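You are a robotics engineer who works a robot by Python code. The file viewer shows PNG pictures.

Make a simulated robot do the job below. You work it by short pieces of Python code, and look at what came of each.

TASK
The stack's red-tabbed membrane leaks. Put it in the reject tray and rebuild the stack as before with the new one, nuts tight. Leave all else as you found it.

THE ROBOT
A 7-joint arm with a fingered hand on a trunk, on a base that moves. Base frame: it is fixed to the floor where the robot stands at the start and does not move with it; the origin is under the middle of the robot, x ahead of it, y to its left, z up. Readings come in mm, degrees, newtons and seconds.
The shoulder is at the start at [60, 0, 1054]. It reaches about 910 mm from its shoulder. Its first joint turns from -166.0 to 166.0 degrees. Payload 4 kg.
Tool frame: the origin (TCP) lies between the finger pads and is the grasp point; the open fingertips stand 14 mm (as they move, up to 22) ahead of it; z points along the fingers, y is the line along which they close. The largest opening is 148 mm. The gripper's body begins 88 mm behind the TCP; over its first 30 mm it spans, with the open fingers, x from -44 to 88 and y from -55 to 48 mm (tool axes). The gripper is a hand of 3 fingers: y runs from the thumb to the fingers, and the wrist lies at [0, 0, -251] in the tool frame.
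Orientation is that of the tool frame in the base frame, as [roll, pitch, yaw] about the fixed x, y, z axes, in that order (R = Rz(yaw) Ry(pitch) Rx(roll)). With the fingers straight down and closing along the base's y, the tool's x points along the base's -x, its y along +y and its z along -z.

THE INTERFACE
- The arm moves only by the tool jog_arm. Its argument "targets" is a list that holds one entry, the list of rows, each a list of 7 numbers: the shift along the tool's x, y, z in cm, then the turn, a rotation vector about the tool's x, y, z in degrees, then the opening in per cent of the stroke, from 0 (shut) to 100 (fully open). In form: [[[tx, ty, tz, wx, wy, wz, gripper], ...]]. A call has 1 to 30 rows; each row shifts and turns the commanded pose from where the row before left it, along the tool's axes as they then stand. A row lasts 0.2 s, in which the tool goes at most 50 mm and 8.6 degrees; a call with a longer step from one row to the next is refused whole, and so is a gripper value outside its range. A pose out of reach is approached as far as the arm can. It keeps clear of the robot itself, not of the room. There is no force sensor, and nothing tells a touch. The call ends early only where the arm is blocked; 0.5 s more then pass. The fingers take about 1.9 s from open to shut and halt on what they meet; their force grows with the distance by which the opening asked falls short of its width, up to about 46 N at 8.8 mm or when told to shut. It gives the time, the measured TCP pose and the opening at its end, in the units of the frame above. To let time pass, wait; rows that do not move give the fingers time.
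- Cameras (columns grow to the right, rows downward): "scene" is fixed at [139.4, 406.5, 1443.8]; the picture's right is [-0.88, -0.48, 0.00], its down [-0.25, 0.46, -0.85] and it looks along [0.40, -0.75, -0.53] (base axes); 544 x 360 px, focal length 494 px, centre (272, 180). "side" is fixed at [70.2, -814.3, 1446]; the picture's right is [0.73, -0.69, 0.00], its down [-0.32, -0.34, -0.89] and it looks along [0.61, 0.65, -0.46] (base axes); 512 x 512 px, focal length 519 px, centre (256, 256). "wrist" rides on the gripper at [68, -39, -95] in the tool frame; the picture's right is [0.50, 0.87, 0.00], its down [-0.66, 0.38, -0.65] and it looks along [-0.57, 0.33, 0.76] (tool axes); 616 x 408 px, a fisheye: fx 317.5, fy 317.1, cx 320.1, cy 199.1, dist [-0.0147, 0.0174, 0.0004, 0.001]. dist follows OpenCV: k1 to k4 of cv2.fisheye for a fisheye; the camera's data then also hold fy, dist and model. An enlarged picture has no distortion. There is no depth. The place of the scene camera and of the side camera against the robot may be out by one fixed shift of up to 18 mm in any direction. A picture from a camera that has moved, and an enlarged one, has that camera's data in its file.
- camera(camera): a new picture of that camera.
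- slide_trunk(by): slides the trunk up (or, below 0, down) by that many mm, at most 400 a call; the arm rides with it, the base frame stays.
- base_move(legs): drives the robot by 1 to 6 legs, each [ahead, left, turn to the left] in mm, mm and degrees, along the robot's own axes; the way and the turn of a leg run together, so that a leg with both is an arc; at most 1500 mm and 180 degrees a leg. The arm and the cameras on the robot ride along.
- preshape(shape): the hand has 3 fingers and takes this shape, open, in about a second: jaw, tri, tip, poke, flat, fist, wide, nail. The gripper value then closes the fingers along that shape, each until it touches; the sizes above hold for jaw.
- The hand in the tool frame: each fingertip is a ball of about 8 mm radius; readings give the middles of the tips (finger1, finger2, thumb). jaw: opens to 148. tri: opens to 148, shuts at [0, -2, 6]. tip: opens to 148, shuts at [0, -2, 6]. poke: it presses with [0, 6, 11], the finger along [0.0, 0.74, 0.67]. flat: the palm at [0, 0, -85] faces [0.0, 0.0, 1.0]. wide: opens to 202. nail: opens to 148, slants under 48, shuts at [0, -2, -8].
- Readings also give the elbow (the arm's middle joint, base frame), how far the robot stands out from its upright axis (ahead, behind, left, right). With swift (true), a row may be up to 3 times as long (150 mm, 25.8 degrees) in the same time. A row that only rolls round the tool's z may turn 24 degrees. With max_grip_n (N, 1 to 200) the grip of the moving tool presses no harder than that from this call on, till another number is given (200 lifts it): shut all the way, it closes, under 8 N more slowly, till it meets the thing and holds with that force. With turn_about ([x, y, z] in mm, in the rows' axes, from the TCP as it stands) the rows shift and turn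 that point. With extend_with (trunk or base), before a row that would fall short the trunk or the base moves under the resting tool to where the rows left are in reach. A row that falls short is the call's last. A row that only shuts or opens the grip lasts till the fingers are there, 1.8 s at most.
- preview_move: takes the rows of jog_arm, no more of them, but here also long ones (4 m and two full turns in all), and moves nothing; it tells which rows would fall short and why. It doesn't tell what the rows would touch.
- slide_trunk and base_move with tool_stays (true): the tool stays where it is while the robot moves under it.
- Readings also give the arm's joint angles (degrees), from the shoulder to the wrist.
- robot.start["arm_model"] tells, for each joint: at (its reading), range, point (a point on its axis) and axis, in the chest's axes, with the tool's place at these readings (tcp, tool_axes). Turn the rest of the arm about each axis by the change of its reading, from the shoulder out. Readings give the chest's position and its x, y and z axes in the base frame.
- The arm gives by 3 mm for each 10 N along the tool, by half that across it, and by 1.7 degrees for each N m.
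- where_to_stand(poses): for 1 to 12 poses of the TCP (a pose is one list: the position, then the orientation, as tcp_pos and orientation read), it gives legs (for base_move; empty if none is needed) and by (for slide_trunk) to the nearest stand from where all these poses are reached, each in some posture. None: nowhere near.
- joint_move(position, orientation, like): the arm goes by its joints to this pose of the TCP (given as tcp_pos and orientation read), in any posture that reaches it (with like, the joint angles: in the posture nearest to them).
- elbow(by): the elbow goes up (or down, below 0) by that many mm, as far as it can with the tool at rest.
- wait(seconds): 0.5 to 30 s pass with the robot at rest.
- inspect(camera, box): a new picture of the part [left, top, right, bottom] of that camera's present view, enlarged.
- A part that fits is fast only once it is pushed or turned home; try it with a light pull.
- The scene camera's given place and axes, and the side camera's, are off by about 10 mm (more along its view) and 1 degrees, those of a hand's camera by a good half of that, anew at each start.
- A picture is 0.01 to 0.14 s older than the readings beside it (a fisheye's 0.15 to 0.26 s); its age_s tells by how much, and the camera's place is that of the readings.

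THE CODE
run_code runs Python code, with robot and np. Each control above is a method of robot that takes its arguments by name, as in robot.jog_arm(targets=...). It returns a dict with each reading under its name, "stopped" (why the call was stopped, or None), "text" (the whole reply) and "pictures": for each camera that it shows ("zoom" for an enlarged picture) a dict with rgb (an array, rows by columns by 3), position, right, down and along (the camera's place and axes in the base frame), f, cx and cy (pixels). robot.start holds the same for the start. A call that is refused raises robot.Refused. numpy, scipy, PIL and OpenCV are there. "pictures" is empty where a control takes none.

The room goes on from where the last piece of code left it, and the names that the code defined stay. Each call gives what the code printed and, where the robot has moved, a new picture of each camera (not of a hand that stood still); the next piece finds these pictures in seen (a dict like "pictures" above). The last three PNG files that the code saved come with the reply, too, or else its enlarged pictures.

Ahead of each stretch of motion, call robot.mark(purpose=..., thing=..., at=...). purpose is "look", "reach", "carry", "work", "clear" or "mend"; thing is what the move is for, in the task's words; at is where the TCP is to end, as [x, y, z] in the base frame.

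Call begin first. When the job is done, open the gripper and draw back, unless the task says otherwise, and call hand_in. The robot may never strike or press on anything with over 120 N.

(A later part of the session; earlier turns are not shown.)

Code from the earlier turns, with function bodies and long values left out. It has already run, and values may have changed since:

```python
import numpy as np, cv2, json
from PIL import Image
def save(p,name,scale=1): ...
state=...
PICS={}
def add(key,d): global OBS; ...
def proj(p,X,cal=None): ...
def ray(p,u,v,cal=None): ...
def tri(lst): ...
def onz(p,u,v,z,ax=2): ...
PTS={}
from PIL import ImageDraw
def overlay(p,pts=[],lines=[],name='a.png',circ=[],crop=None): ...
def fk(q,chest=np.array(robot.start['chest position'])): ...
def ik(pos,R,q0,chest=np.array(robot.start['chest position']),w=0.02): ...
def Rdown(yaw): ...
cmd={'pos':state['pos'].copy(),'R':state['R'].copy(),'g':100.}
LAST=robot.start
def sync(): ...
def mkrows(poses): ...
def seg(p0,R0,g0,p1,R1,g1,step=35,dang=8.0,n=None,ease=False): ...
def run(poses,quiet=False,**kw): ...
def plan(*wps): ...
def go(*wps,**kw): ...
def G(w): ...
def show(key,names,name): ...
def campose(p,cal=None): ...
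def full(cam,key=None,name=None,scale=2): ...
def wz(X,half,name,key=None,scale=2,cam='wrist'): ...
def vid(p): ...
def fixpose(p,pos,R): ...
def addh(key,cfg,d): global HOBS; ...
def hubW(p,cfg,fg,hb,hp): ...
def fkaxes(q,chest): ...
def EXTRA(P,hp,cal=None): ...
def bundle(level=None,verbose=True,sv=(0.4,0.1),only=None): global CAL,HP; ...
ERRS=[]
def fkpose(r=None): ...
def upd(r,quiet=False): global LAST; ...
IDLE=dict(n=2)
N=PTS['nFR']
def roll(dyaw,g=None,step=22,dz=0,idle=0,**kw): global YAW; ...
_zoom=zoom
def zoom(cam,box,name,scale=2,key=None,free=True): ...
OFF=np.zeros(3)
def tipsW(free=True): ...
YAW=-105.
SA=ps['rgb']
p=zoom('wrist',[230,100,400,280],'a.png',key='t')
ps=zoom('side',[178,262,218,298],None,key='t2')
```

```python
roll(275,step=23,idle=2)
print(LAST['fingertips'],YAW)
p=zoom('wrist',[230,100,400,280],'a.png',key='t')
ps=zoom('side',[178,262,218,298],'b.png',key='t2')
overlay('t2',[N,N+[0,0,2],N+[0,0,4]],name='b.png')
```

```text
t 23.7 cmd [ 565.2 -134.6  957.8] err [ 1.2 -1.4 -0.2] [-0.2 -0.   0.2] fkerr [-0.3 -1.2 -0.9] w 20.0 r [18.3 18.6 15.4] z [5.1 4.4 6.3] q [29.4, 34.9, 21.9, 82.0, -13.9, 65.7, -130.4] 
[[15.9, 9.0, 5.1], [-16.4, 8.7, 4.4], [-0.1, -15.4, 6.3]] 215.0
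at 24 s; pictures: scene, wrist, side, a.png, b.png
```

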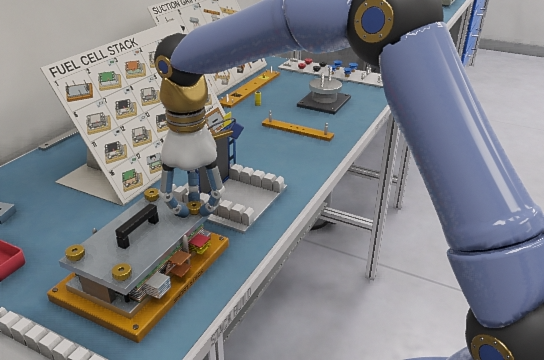

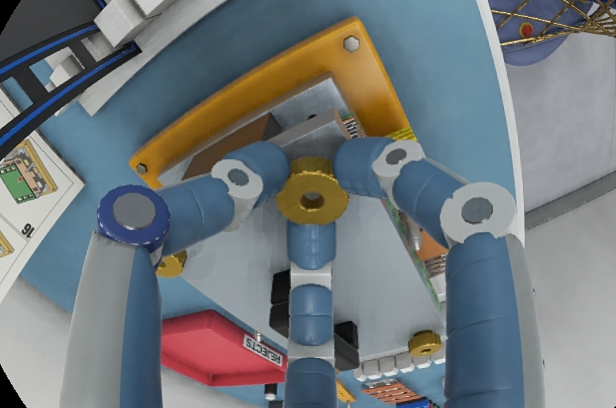

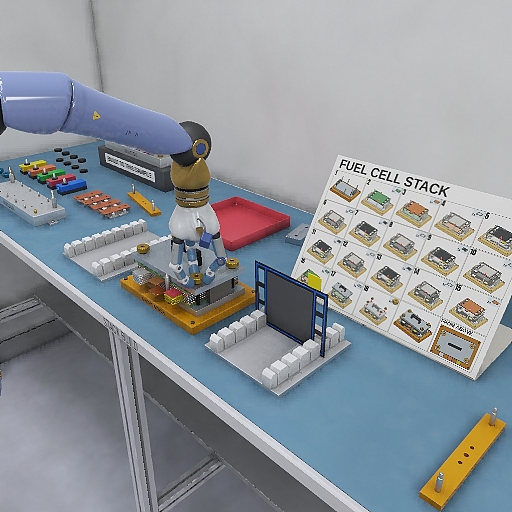

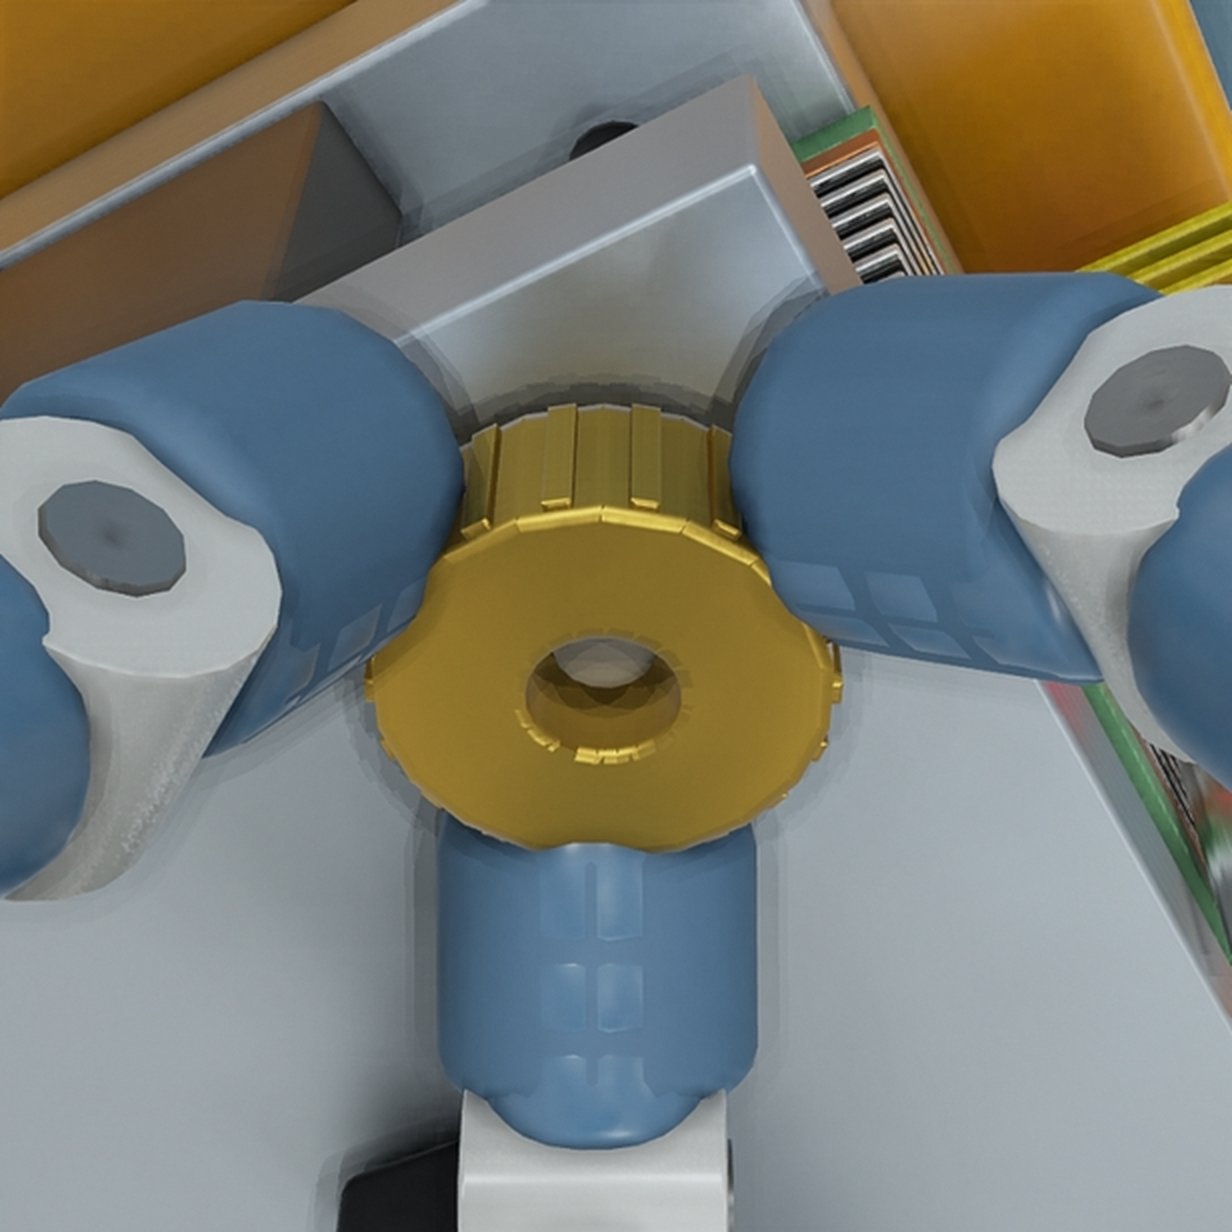

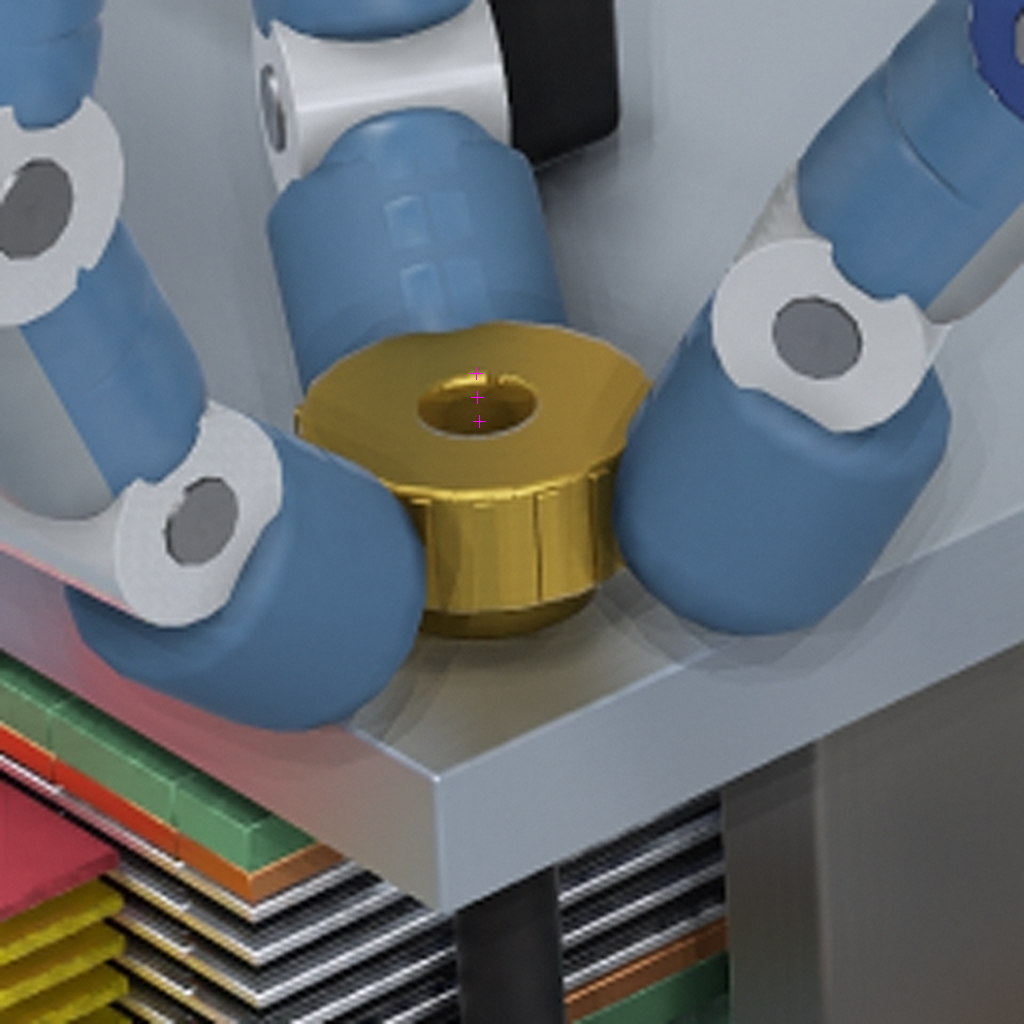

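```python
def crop(cam,X,half,size=340,marks=[],circ=[]):
    p0=full(cam,scale=1); u,v=proj(p0,X)[0]; H,W=p0['rgb'].shape[:2]
    hw=half*max(1,W/H) if cam=='scene' else half
    p=zoom(cam,[max(0,u-hw),max(0,v-half),min(W,u+hw),min(H,v+half)],None,scale=1)
    overlay(p,marks,circ=circ,name='/tmp/o.png'); im=Image.open('/tmp/o.png'); 
    u,v=proj(p,X)[0]; h=min(im.size)/2; u=np.clip(u,h,im.width-h); v=np.clip(v,h,im.height-h)
    return np.array(im.crop((int(u-h),int(v-h),int(u+h),int(v+h))).resize((size,size),Image.LANCZOS))
def montage(ims,name='a.png',cols=3):
    while len(ims)%cols: ims=ims+[np.zeros_like(ims[0])]
    Image.fromarray(np.vstack([np.hstack(ims[i:i+cols]) for i in range(0,len(ims),cols)])).save(name)
def ruler(N): return [N+[0,0,k] for k in (0,4,8,12)]
def nutshots(N): return [crop('side',N+[0,0,2],12,marks=ruler(N)),crop('wrist',cmd['pos']+[0,0,-2],45)]
PITCH=1.25
def regrip(dyaw,z,F=12):
    """let go, wind the wrist back, grip again at height z"""
    global YAW
    p=cmd['pos'].copy(); ps=[(p,cmd['R'],G(36))]
    n=int(np.ceil(abs(dyaw)/23.5))
    for i in range(1,n+1): ps.append((p,Rdown(YAW+dyaw*i/n),G(36)))
    YAW+=dyaw; p2=np.array([p[0],p[1],z]); ps+=[(p2,Rdown(YAW),G(36)),(p2,Rdown(YAW),0)]
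    return run(ps,quiet=True,max_grip_n=F)
roll(40,idle=0)
ims=[]
for k in range(2):
    regrip(-360,957.8+PITCH*(k+1)+0.3)
    roll(360,step=23.5,idle=2)
    ims+=nutshots(N)
montage(ims,cols=2)
```

```text
t 24.6 cmd [ 565.2 -134.6  957.8] err [ 2.9 -0.3 -0.4] [0.1 0.3 0.2] fkerr [ 0.2 -0.8 -1.6] w 20.7 r [17.4 18.6 15.4] z [4.8 4.4 6.3] q [34.8, 36.8, 30.6, 81.6, -19.5, 67.1, -166.7] 
t 34.4 cmd [ 565.2 -134.6  959.4] err [0.8 0.8 0.1] [-0.   0.2  0.6] fkerr [ 1.4 -0.6  1.1] w 19.0 r [17.4 19.  17.1] z [5.1 6.2 5.9] q [35.0, 36.6, 30.9, 81.8, -19.7, 67.0, -166.8] 
t 44.1 cmd [ 565.2 -134.6  960.6] err [ 0.9 -1.1 -0.6] [-0.1 -0.2  0.4] fkerr [ 0.2 -0.6 -0.1] w 19.6 r [17.9 18.  16.9] z [4.8 6.6 5.2] q [35.3, 36.3, 31.1, 82.0, -19.5, 66.8, -167.1]
at 44 s; pictures: scene, wrist, side, o.png, a.png
```

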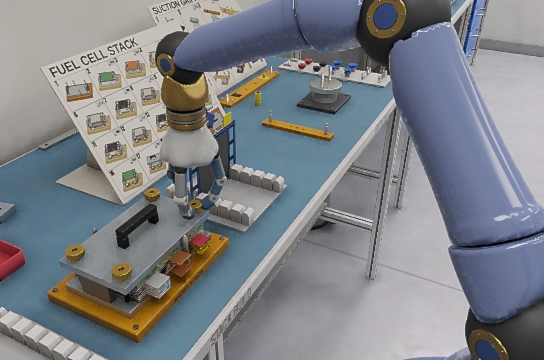

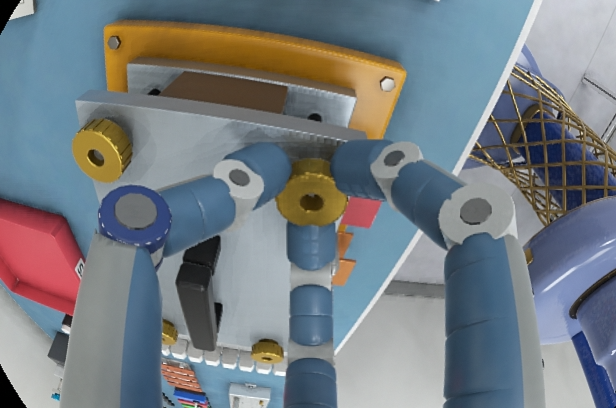

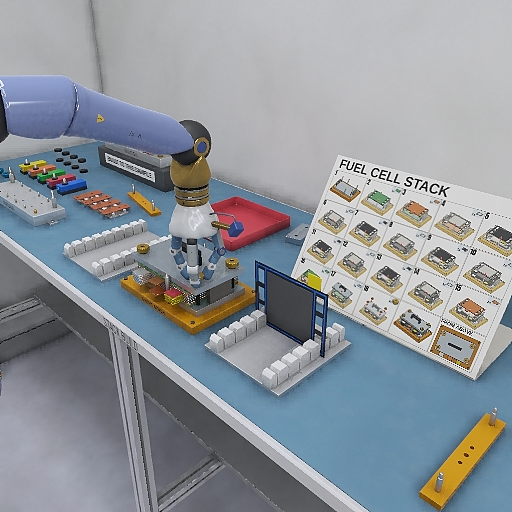

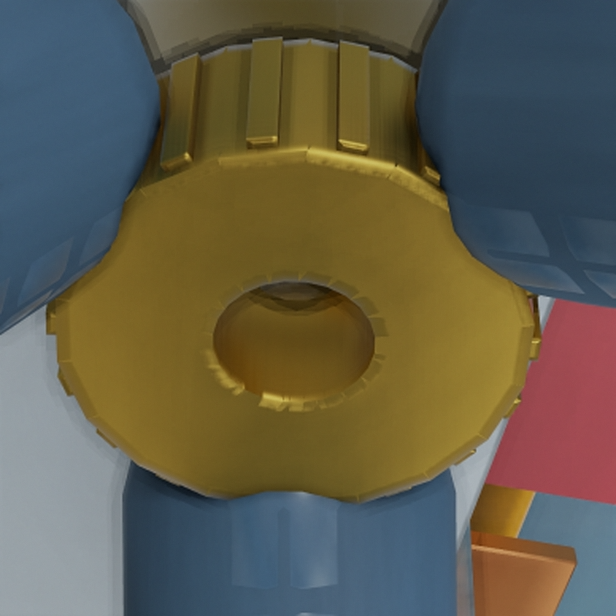

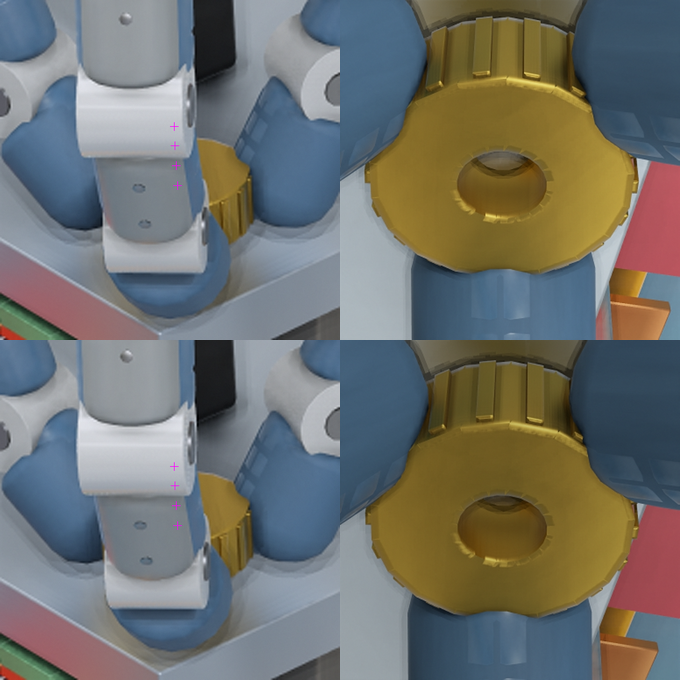

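```python
def ovimg(p,pts=[],lines=[],circ=[]):
    if isinstance(p,str): p=PICS[p]
    im=Image.fromarray(p['rgb']); s=p['scale']; im=im.resize((int(im.width*s),int(im.height*s)),Image.LANCZOS); d=ImageDraw.Draw(im)
    for X in pts:
        u,v=proj(p,X)[0]; d.line([u-6,v,u+6,v],fill=(255,0,255)); d.line([u,v-6,u,v+6],fill=(255,0,255))
    for L in lines:
        uv=proj(p,np.array(L)); d.line([tuple(x) for x in uv],fill=(0,255,0))
    for X,r in circ:
        u,v=proj(p,X)[0]; o,Rc=campose(p); rr=r*p['f']*s/((X-o)@Rc[:,2]); d.ellipse([u-rr,v-rr,u+rr,v+rr],outline=(255,0,0))
    return im
def cropp(cam,X,half,scale=1,key=None):
    p0=full(cam,scale=1); u,v=proj(p0,X)[0]; H,W=p0['rgb'].shape[:2]
    hw=half*max(1,W/H) if cam=='scene' else half
    return zoom(cam,[max(0,u-hw),max(0,v-half),min(W,u+hw),min(H,v+half)],None,scale=scale,key=key)
def crop(cam,X,half,size=340,marks=[],circ=[],lines=[],key=None):
    p=cropp(cam,X,half,key=key); im=ovimg(p,marks,lines,circ)
    u,v=proj(p,X)[0]; h=min(im.size)/2; u=np.clip(u,h,im.width-h); v=np.clip(v,h,im.height-h)
    return np.array(im.crop((int(u-h),int(v-h),int(u+h),int(v+h))).resize((size,size),Image.LANCZOS))
def gold(rgb):
    h=cv2.cvtColor(np.ascontiguousarray(rgb),cv2.COLOR_RGB2HSV); return (h[...,0]>=17)&(h[...,0]<=32)&(h[...,1]>130)&(h[...,2]>50)
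def nutrise(N,cam='side'):
    """height of the nut's far top rim above its first height, from the gold outline"""
    p=cropp(cam,N+[0,0,2],12); m=cv2.morphologyEx(gold(p['rgb']).astype(np.uint8),cv2.MORPH_OPEN,np.ones((3,3),np.uint8))
    o=campose(p)[0]; d=N-o; a0=np.arctan2(d[1],d[0]); hs=[]
    for a in a0+np.radians(np.arange(-55,56,5)):
        B=N+12.8*np.array([np.cos(a),np.sin(a),0]); zs=np.arange(-4,16,.1); uv=np.round(proj(p,B+np.outer(zs,[0,0,1]))-.5).astype(int)
        ok=(uv[:,0]>=0)&(uv[:,0]<m.shape[1])&(uv[:,1]>=0)&(uv[:,1]<m.shape[0]); g=np.zeros(len(zs),bool); g[ok]=m[uv[ok,1],uv[ok,0]]>0
        hs.append(zs[g].max() if g.any() else np.nan)
    hs=np.array(hs); v=np.sort(hs[~np.isnan(hs)])[::-1]
    return float(np.median(v[:5])) if len(v) else np.nan
ims=[]; h0=nutrise(N); print('rise',h0,nutrise(N,'scene'))
for k in range(2,5):
    regrip(-360,957.8+PITCH*(k+1)+0.3)
    roll(360,step=23.5,idle=2)
    h=nutrise(N); print('rise',h,nutrise(N,'scene')); ims+=[crop('scene',N+[0,0,4],12,marks=ruler(N)),crop('wrist',cmd['pos']+[0,0,-2],45)]
    if h-h0<0.7: break
    h0=h
montage(ims,cols=2)
```

```text
rise 3.4000000000000066 3.6000000000000068
t 54.9 cmd [ 565.2 -134.6  961.8] err [ 0.6 -0.2 -0.3] [-0.4  0.1  0.3] fkerr [ 0.6  0.3 -0.1] w 22.5 r [18.6 17.4 18.2] z [5.4 6.2 4.8] q [34.8, 36.5, 30.7, 81.5, -19.5, 67.3, -166.7] 
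rise 4.300000000000008 4.6000000000000085
t 64.7 cmd [ 565.2 -134.6  963.1] err [ 1.1 -0.4 -0.6] [-0.3  0.1  0.3] fkerr [ 2.   0.6 -1.3] w 21.4 r [18.1 18.6 16.5] z [4.8 4.8 4.8] q [34.7, 36.4, 30.6, 81.4, -19.3, 67.5, -166.9] 
rise 5.700000000000008 5.900000000000009
t 74.6 cmd [ 565.2 -134.6  964.4] err [ 1.8  0.1 -0.6] [-0.1  0.1  0.3] fkerr [ 1.2 -0.3 -0.4] w 20.2 r [17.2 17.7 16.4] z [4.5 6.3 6.8] q [34.7, 36.3, 30.5, 81.4, -19.0, 67.5, -167.1] 
rise 5.400000000000009 5.800000000000008
at 75 s; pictures: scene, wrist, side, a.png
```

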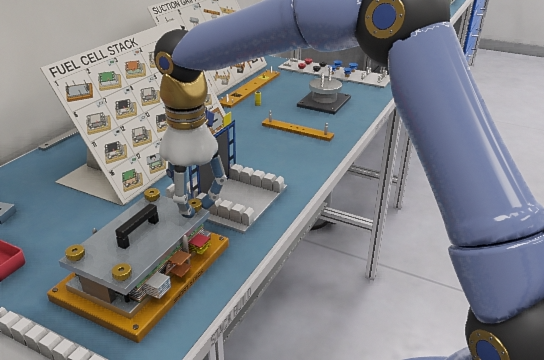

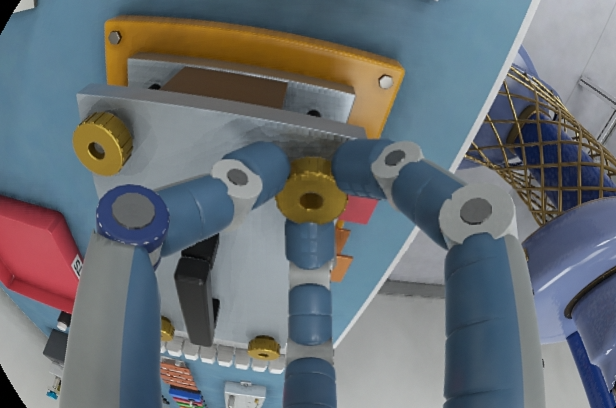

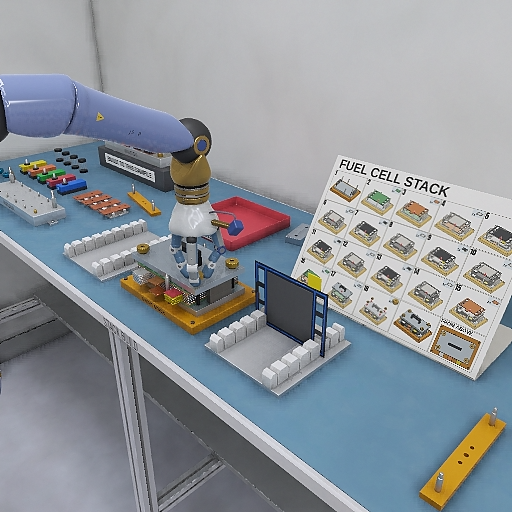

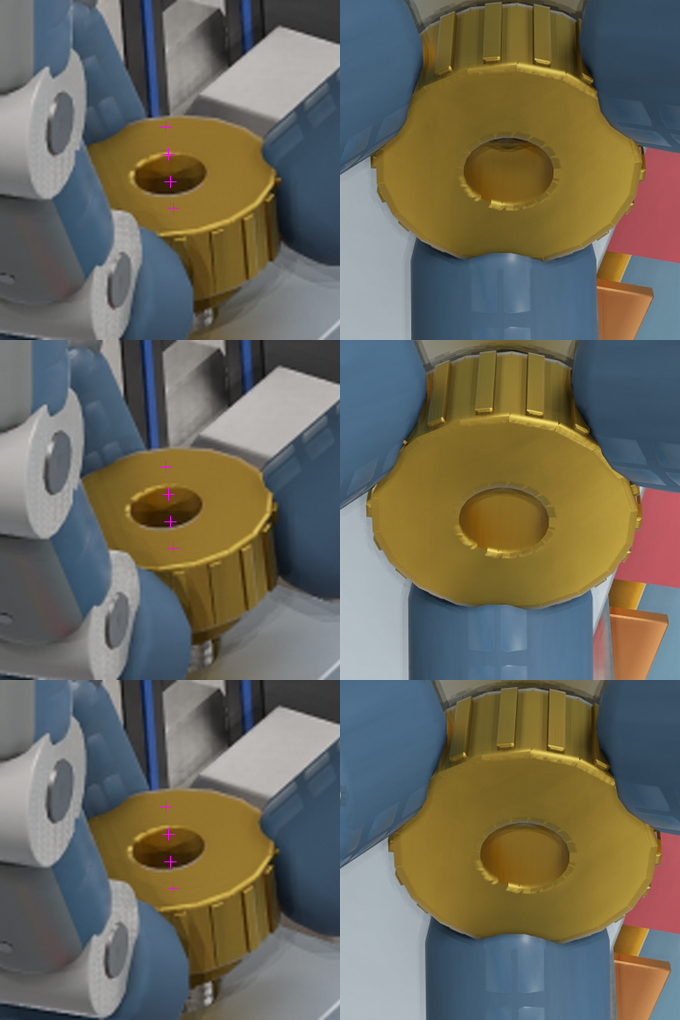

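```python
ZT=861.2
print('edge',onz('w2',323,0,ZT),onz('w2',1004,266,ZT),onz('w1',677,0,ZT),onz('w1',1231,212,ZT))
print('grey block',onz('s2',104,304,ZT),'coppers',onz('s2',388,311,ZT),onz('s2',503,274,ZT),'blue',onz('s2',80,165,ZT))
zoom('side',[0,150,120,270],'b.png',key='s8',scale=1)
robot.mark(purpose='carry',thing='front right nut',at=[478,-235,879])
go(dict(p=cmd['pos']+[0,0,6],n=2),dict(p=cmd['pos']+[0,0,22],n=2),IDLE)
montage([crop('scene',N+[0,0,4],20,marks=ruler(N),size=500),crop('side',N+[0,0,4],20,size=500)],cols=2)
```

```text
edge [443.49  56.68 861.2 ] [440.69 335.58 861.2 ] [ 451.11 -350.35  861.2 ] [ 448.73 -213.04  861.2 ]
grey block [603.88 518.2  861.2 ] coppers [690.3  425.15 861.2 ] [748.94 426.85 861.2 ] blue [672.96 687.25 861.2 ]
t 75.9 cmd [ 565.2 -134.6  986.4] err [-0.4  0.9  0.3] [-0.1  0.1  0.2] fkerr [ 1.   0.  -0.4] w 19.8 r [17.7 18.6 16.4] z [5.9 6.5 6.8] q [34.7, 35.1, 30.9, 79.3, -18.3, 70.7, -167.5]
at 76 s; pictures: scene, wrist, side, b.png, a.png
```

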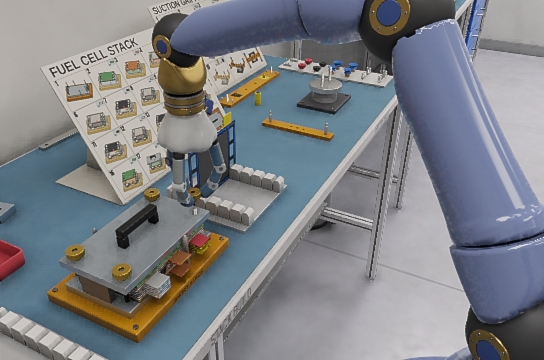

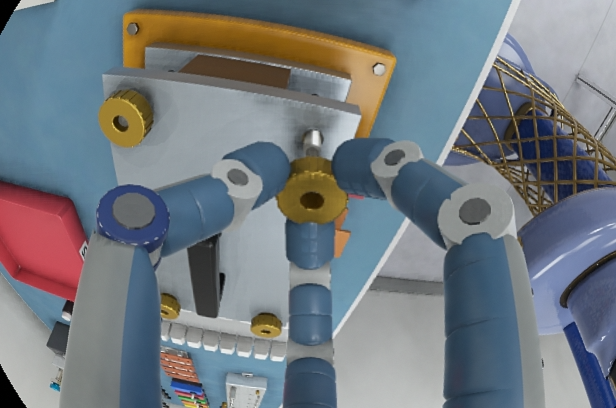

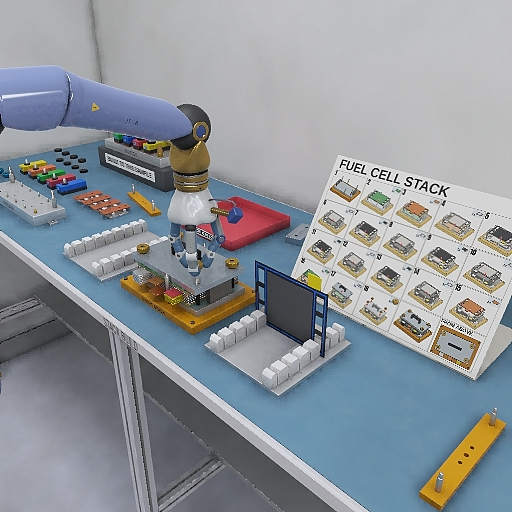

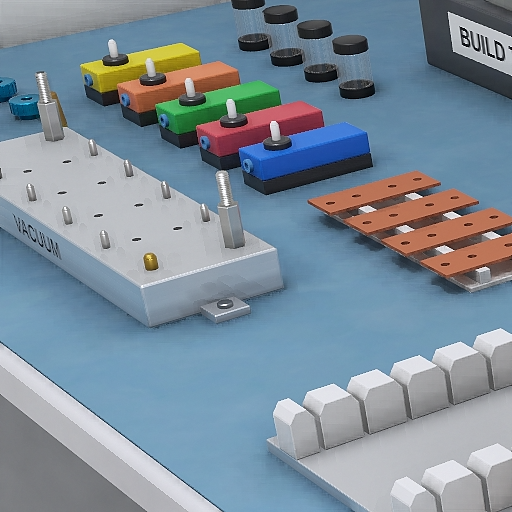

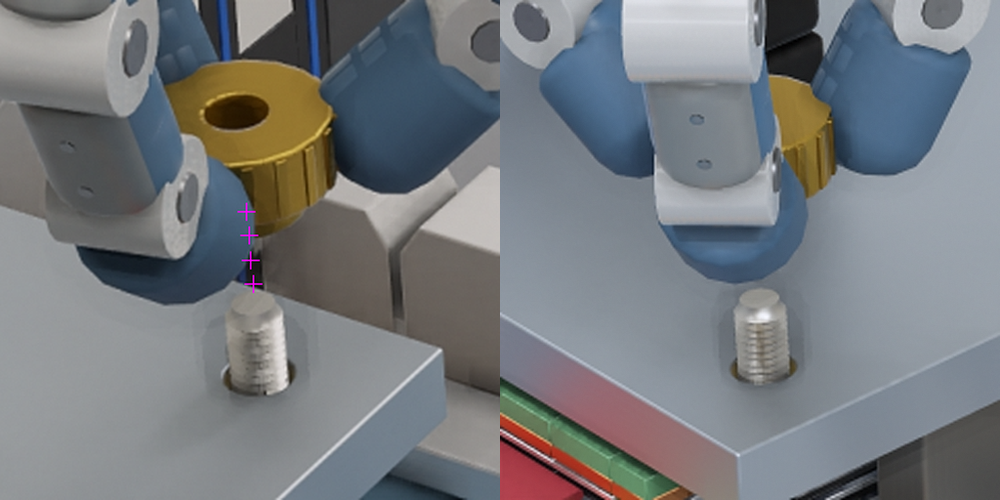

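```python
def curve(pts,yaws,gs,step=30,dyaw=20,n=None,Rf=None):
    """smooth path through pts (rounded corners), eased at both ends; yaw and grip given per point"""
    from scipy.interpolate import PchipInterpolator as PI
    pts=np.array(pts,float); yaws=np.array(yaws,float)
    cost=np.maximum(np.linalg.norm(np.diff(pts,axis=0),axis=1)/step,np.abs(np.diff(yaws))/dyaw); cost=np.maximum(cost,1.0)
    cost[0]*=1.4; cost[-1]*=1.5
    t=np.r_[0,np.cumsum(cost)]; P=PI(t,pts); Y=PI(t,yaws); Gs=PI(t,gs)
    n=n or int(np.ceil(t[-1])); 
    while True:
        ts=np.linspace(0,t[-1],n+1); pp=P(ts); yy=Y(ts)
        if np.linalg.norm(np.diff(pp,axis=0),axis=1).max()<=max(step*1.3,1) and np.abs(np.diff(yy)).max()<=dyaw*1.07: break
        n+=1
    return [(pp[i],(Rf or Rdown)(yy[i]),float(np.clip(Gs(ts[i]),0,100))) for i in range(1,n+1)]
def fly(wps,idle=0,step=32,dyaw=20,**kw):
    global YAW
    pts=[cmd['pos']]+[w[0] for w in wps]; yaws=[YAW]+[w[1] for w in wps]; gs=[cmd['g']]+[w[2] if len(w)>2 else cmd['g'] for w in wps]
    ps=curve(pts,yaws,gs,step,dyaw); ps+=[ps[-1]]*idle
    sw={'swift':True} if dyaw>8.05 else {}
    r=run(ps,**sw,**kw); YAW=yaws[-1]; return r
PARK={'nFR':np.array([480,-425.]),'nBL':np.array([480,-355.]),'nBR':np.array([480,-285.]),'nFL':np.array([480,-215.])}
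def park(n,zrel):
    x,y=PARK[n]; z=ZT+15.2+zrel+0.3
    robot.mark(purpose='carry',thing='nut',at=[x,y,z])
    fly([([490,max(y,-215),985],170),([x,y,z+35],90),([x,y,z],90)],idle=1)
    robot.mark(purpose='clear',thing='nut',at=[x,y,z+40])
    go(dict(g=G(36),n=1),IDLE,quiet=True)
    return crop('wrist',cmd['pos']+[0,0,-2],70,size=450,marks=[np.array([x,y,ZT+15.2])])
im=park('nFR',2.7)
montage([im,crop('side',cmd['pos'],25,size=450,marks=[np.r_[PARK['nFR'],ZT+15.2]])],cols=2)
```

```text
t 79.3 cmd [ 480.  -425.   879.4] err [ 1.  -0.3 -2.9] [-0.1  0.1  0.1] fkerr [ 0.7 -0.7 -2.7] w 19.9 r [18.2 18.6 16.1] z [6.  6.5 5.7] q [42.3, 52.7, -5.8, 62.2, 5.0, 65.4, -48.0]
at 81 s; pictures: scene, wrist, side, a.png
```

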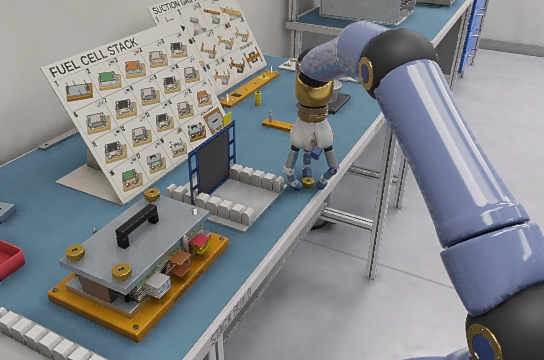

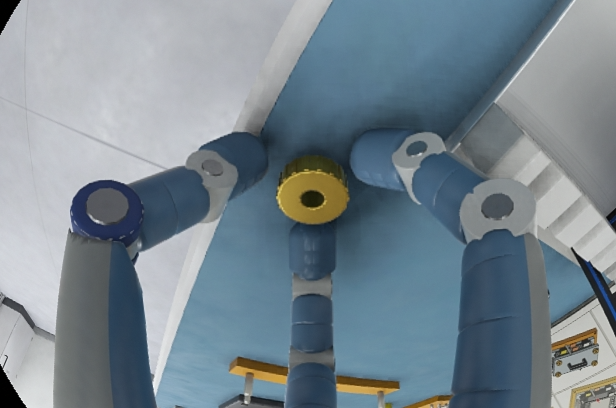

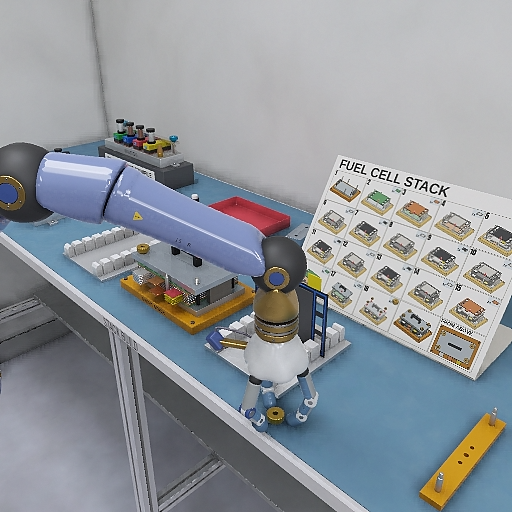

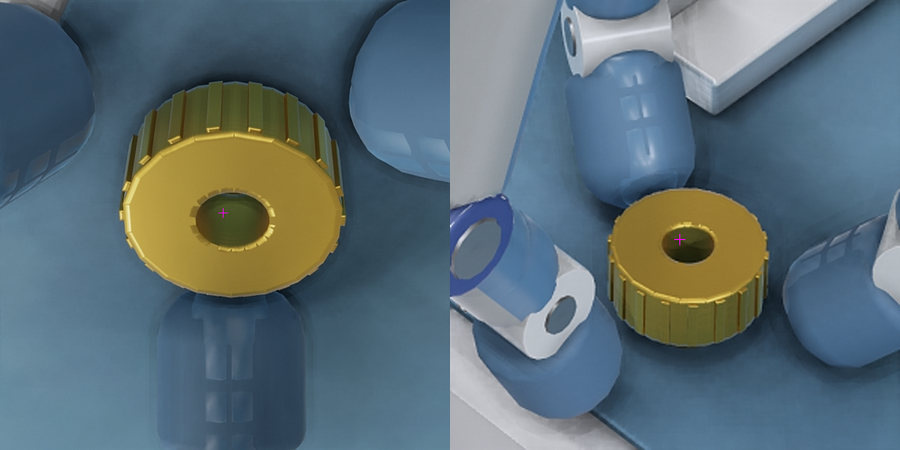

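```python
print(ERRS[-1])
PARKED={'nFR':onz(cropp('side',cmd['pos'],25),*(np.array([689-450,244])*512/450),ZT+15.2)}; print(PARKED)
Y0={'nFR':-105.,'nBR':-103.,'nBL':-86.,'nFL':-85.}
def tonut(n):
    N=PTS[n]; p=cmd['pos']
    robot.mark(purpose='reach',thing='nut '+n[1:],at=[N[0],N[1],958])
    fly([([p[0],p[1],p[2]+45],YAW,G(38)),([520,-170,1005],20,G(38)),([N[0],N[1],1000],Y0[n],G(38)),([N[0],N[1],958.5],Y0[n],G(38))],idle=2)
    return crop('wrist',cmd['pos']+[0,0,-2],70,size=450,marks=[N])
im=tonut('nBL'); N=PTS['nBL']
montage([im,crop('scene',N,22,size=450,marks=[N],circ=[(t,8) for t in tipsW()])],cols=2)
```

```text
[ 1.1 -0.7 -2.6 -0.1  0.1  0.3]
{'nFR': array([ 480.45, -426.76,  876.4 ])}
t 85.6 cmd [652.4  46.  958.5] err [ 1.3  1.6 -2.2] [0.2 0.  0.1] fkerr [ 0.3 -0.8 -1. ] w 39.0 r [27.1 26.  27. ] z [6.5 6.1 5.9] q [-20.4, 51.4, -34.7, 57.1, 27.0, 78.6, 167.1]
at 86 s; pictures: scene, wrist, side, a.png
```

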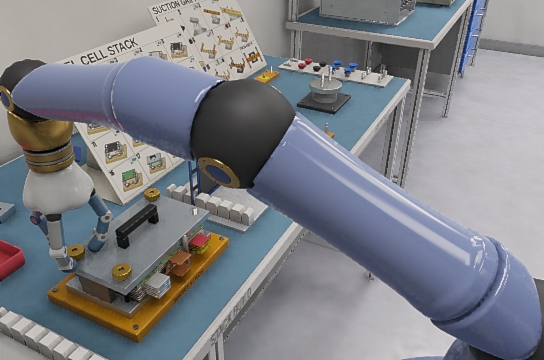

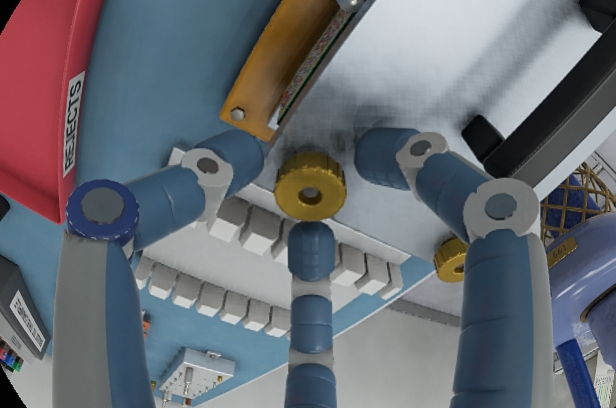

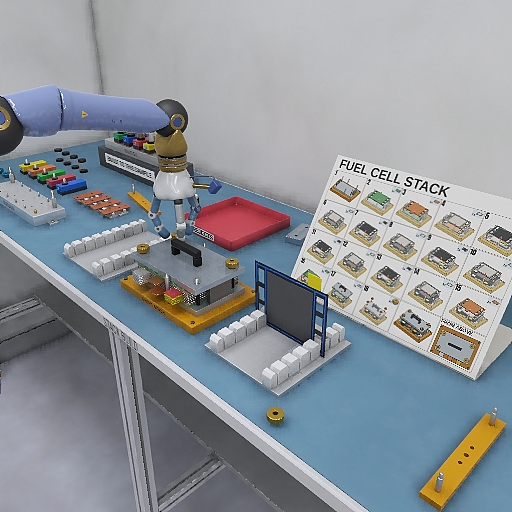

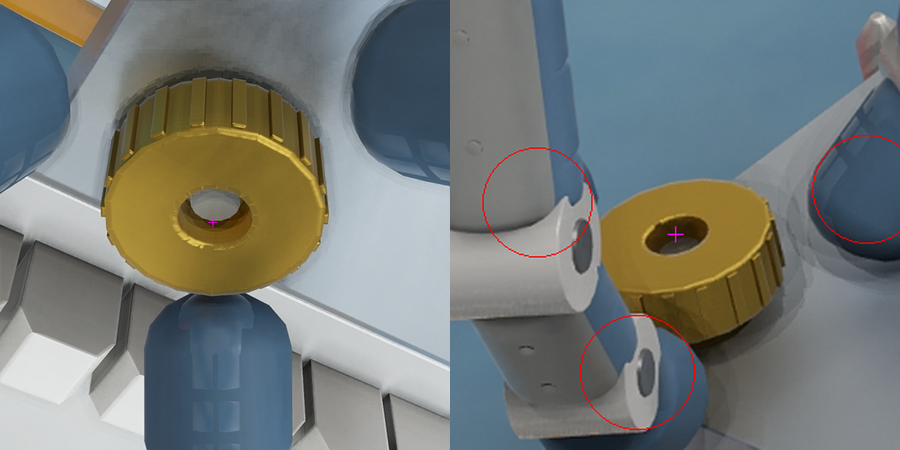

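```python
def maxstroke(sign=1):
    for s in (368,360,352,344,336):
        n=int(np.ceil(s/23.5)); ps=[(cmd['pos'],Rdown(YAW+sign*s*i/n),cmd['g']) for i in range(1,n+1)]
        t=robot.preview_move(targets=[mkrows(ps)])['text']
        if 'would fall short' not in t: return s
        print(s,t[:150])
    return 330
def unscrew(n,S,total=1815,F=12):
    N=PTS[n]; robot.mark(purpose='work',thing='nut '+n[1:],at=[N[0],N[1],965])
    z0=cmd['pos'][2]; done=0
    go(dict(g=0,n=1),max_grip_n=F,quiet=True)
    while done<total:
        s=min(S,total-done)
        if done: regrip(-s,z0+PITCH*done/360+0.3,F)
        roll(s,step=23.5,idle=0,quiet=True); done+=s
        h=(nutrise(N,'side'),nutrise(N,'scene')); print(done,np.round(h,1),np.round(ERRS[-1],1),LAST['gripper_width'],LAST['joint angles'][6])
        if np.nanmax(h)<PITCH*done/360-1.6 or LAST['gripper_width']<16: print('not rising'); return False
    return True
S=maxstroke(); print(S)
unscrew('nBL',S,total=1815 if S>=363 else 1800 if S==360 else 1830)
montage([crop('scene',N+[0,0,4],14,marks=ruler(N),size=450),crop('wrist',cmd['pos']+[0,0,-2],60,size=450)],cols=2)
```

```text
368
368 [0.6 0.7] [ 0.4 -0.5  0.1 -0.1  0.3  0.3] 21.2 -172.7
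736 [1.9 2. ] [ 1.6  0.5  0.7 -0.2  0.1 -0. ] 21.2 -172.1
1104 [3.1 3.2] [ 3.1 -0.   0.   0.  -0.1  0.3] 22.0 -172.5
1472 [4.3 4.9] [ 0.3  0.4 -0.9  0.   0.   0.4] 21.0 -173.0
1815 [4.4 4.8] [-0.2  2.  -0.7 -0.   0.1  0.2] 20.1 -172.6
at 130 s; pictures: scene, wrist, side, a.png
```

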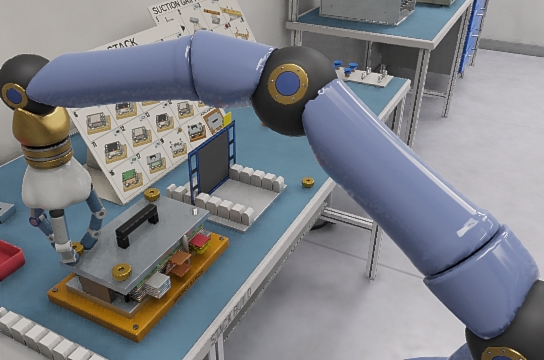

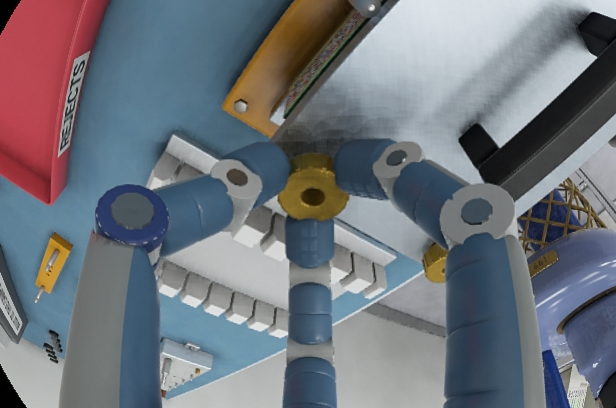

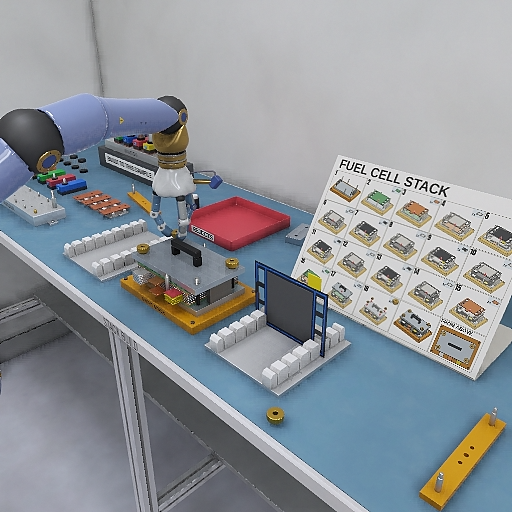

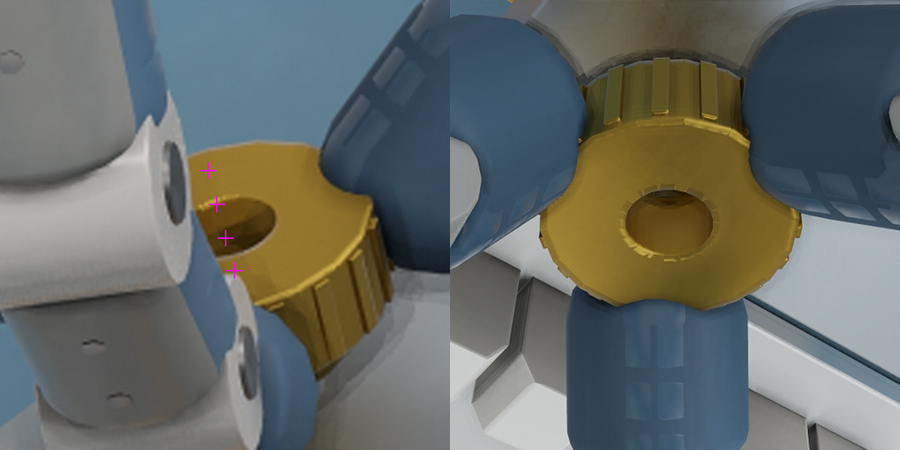

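```python
def liftnut(n):
    N=PTS[n]; robot.mark(purpose='carry',thing='nut '+n[1:],at=[*PARK[n],880])
    go(dict(p=cmd['pos']+[0,0,5],n=2),dict(p=cmd['pos']+[0,0,20],n=2),quiet=True)
    h=(nutrise(N,'side'),nutrise(N,'scene')); print('lift',np.round(ERRS[-1],1),LAST['gripper_width'],h)
    return LAST['gripper_width']>17 and ERRS[-1][2]>-4
def park(n,zrel,via=[]):
    x,y=PARK[n]; z=ZT+15.2+zrel+1.5
    fly(via+[([500,max(y,-190),995],150),([x,y,z+40],90),([x,y,z],90)],idle=1)
    robot.mark(purpose='clear',thing='nut',at=[x,y,z+40])
    go(dict(g=G(36),n=1),IDLE,quiet=True)
    return crop('wrist',cmd['pos']+[0,0,-2],70,size=340,marks=[np.array([x,y,ZT+15.2])])
ims=[]
if liftnut('nBL'):
    ims.append(park('nBL',3.0,via=[([640,35,1005],YAW-15)]))
    ims.append(tonut('nBR')[::,::]); ims[-1]=np.array(Image.fromarray(ims[-1]).resize((340,340)))
    montage(ims,cols=2)
```

```text
lift [-0.3 -0.  -0.1 -0.   0.1 -0.1] 19.8 (15.900000000000016, 15.900000000000016)
t 136.2 cmd [ 480.  -355.   880.9] err [ 1.3  0.5 -1.3] [0.  0.  0.3] fkerr [ 2.   0.2 -2.6] w 19.3 r [19.1 17.8 16.7] z [5.3 6.3 6.9] q [41.0, 43.6, 1.5, 78.8, -1.3, 57.6, -39.5] 
t 142.4 cmd [ 655.1 -132.9  958.5] err [ 2.6 -1.1  0.4] [0.  0.2 0.2] fkerr [ 2.   0.2 -0.5] w 37.5 r [26.1 27.1 26.8] z [5.3 6.2 5.5] q [0.3, 54.6, -30.6, 48.6, 24.7, 81.9, 169.8]
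at 142 s; pictures: scene, wrist, side, a.png
```

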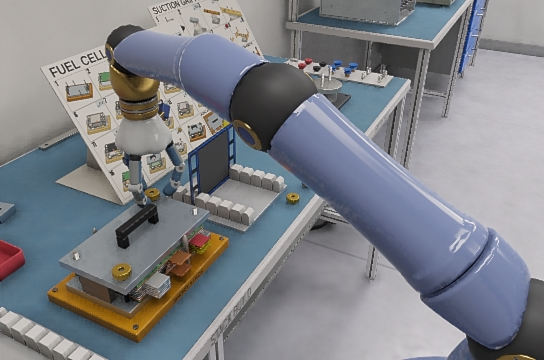

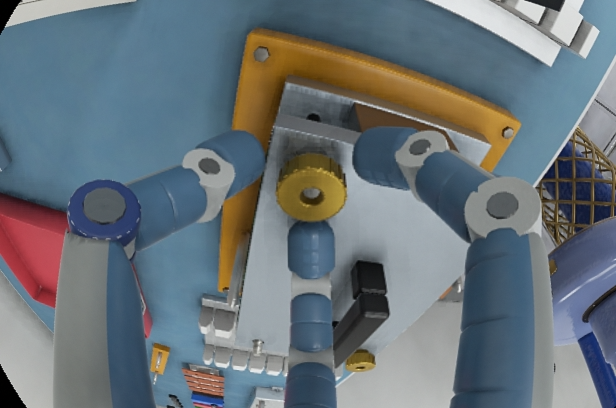

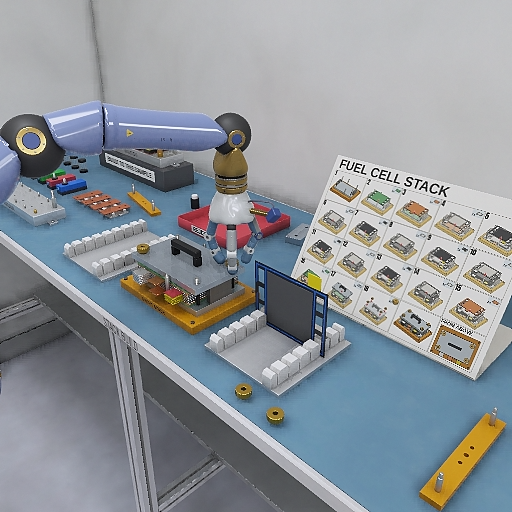

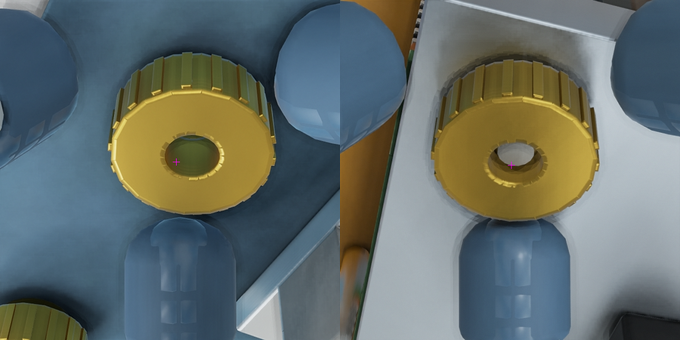

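```python
N=PTS['nBR']; S=maxstroke(); print(S)
unscrew('nBR',S,total=4*S)
h0=np.array((nutrise(N,'side'),nutrise(N,'scene')))
go(dict(p=cmd['pos']+[0,0,3.5],n=2),dict(n=1))
h1=np.array((nutrise(N,'side'),nutrise(N,'scene'))); print(h0,h1)
montage([crop('side',N+[0,0,4],14,marks=ruler(N),size=450),crop('scene',N+[0,0,4],14,marks=ruler(N),size=450)],cols=2)
```

```text
368
368 [0.6 0.7] [ 1.8  0.6 -0.3 -0.1 -0.1  0.3] 20.9 -172.5
736 [1.8 2. ] [ 1.7  0.4  0.7 -0.1  0.   0.3] 21.0 -172.4
1104 [3.  3.3] [-0.3  0.9 -0.7  0.1 -0.   0.7] 21.7 -173.0
1472 [4.4 4.7] [ 0.7  0.7  0.8 -0.1  0.3  0.2] 20.7 -172.4
t 178.6 cmd [ 655.1 -132.9  966.1] err [-0.6  0.7 -0.5] [ 0.   0.3 -0. ] fkerr [ 0.   0.9 -0.9] w 21.7 r [17.6 18.8 17.4] z [6.1 5.1 5. ] q [29.6, 57.6, 45.3, 48.1, -37.0, 85.5, -172.5] 
[4.3 4.7] [6.7 7.6]
at 179 s; pictures: scene, wrist, side, a.png
```

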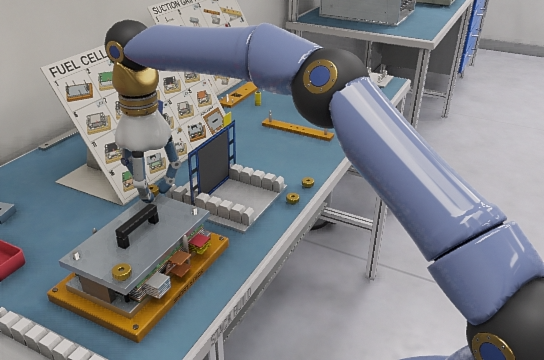

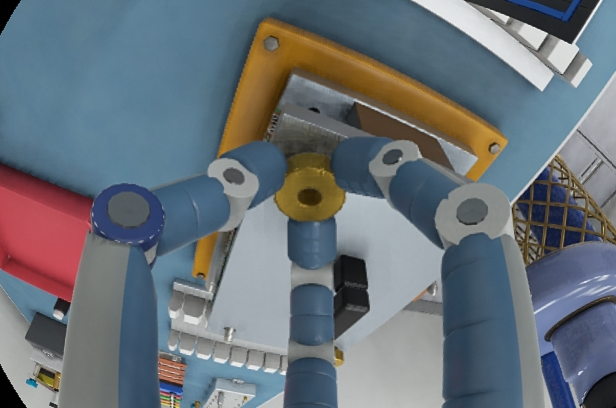

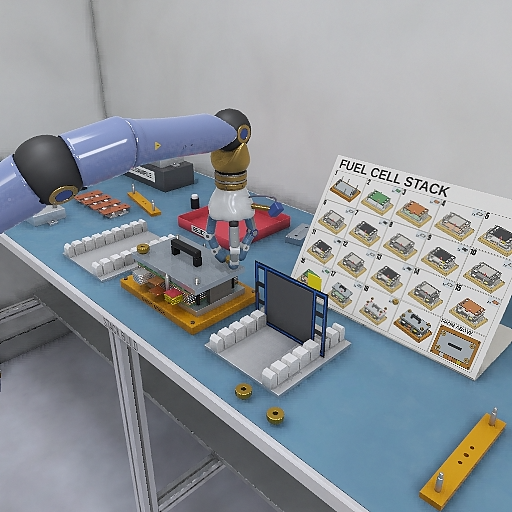

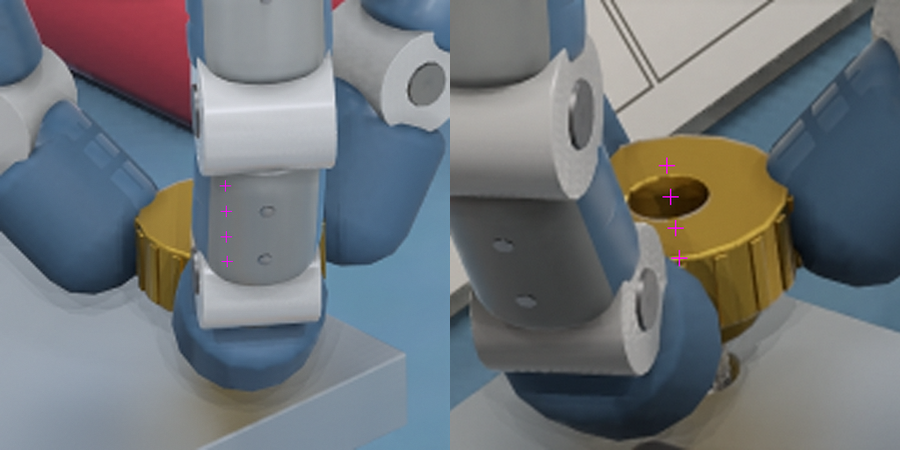

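```python
ims=[]
if liftnut('nBR'):
    ims.append(park('nBR',2.2,via=[([640,-130,1005],YAW-15)]))
    ims.append(np.array(Image.fromarray(tonut('nFL')).resize((340,340))))
    N=PTS['nFL']; S=maxstroke(); print(S)
    if unscrew('nFL',S,total=4*S):
        h0=np.array((nutrise(N,'side'),nutrise(N,'scene')))
        go(dict(p=cmd['pos']+[0,0,3.5],n=2),dict(n=1))
        h1=np.array((nutrise(N,'side'),nutrise(N,'scene'))); print(h0,h1)
    ims.append(crop('scene',N+[0,0,4],14,marks=ruler(N)))
    montage(ims,cols=3)
```

```text
lift [ 1.   0.3 -2.9  0.   0.2 -0. ] 21.3 (15.900000000000016, 15.900000000000016)
t 183.0 cmd [ 480.  -285.   880.1] err [ 0.5 -0.8 -1.4] [0.1 0.2 0.2] fkerr [ 1.3  0.4 -2. ] w 21.3 r [17.1 18.8 17.4] z [6.5 5.1 5. ] q [44.5, 37.9, 14.8, 91.1, -11.4, 52.7, -25.9] 
t 188.3 cmd [562.1  44.1 958.5] err [ 0.4 -0.2 -0.6] [-0.1 -0.   0.1] fkerr [ 1.6  0.2 -0.7] w 37.3 r [26.5 27.4 26.7] z [5.2 5.9 6.3] q [-18.8, 31.5, -19.6, 87.2, 11.2, 63.2, 171.6] 
368
368 [0.9 0.5] [ 1.7  1.  -0.1  0.  -0.1  0.6] 20.1 -161.8
736 [2.2 1.8] [ 1.3  0.2 -0.6 -0.1 -0.1  0.2] 21.4 -161.7
1104 [3.5 3.1] [ 1.1 -0.5  0.5 -0.3 -0.1  0.5] 22.0 -161.8
1472 [4.8 4.4] [0.6 0.2 0.6 0.1 0.1 0.6] 20.1 -162.6
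t 224.3 cmd [562.1  44.1 966.1] err [ 0.2 -0.5 -0. ] [ 0.  -0.   0.2] fkerr [ 1.1 -0.6  0.5] w 20.0 r [16.5 18.9 16. ] z [4.9 6.7 6.2] q [31.7, 41.9, 57.4, 86.5, -36.2, 71.7, -162.5] 
[4.8 4.4] [7.6 7.6]
at 224 s; pictures: scene, wrist, side, a.png
```

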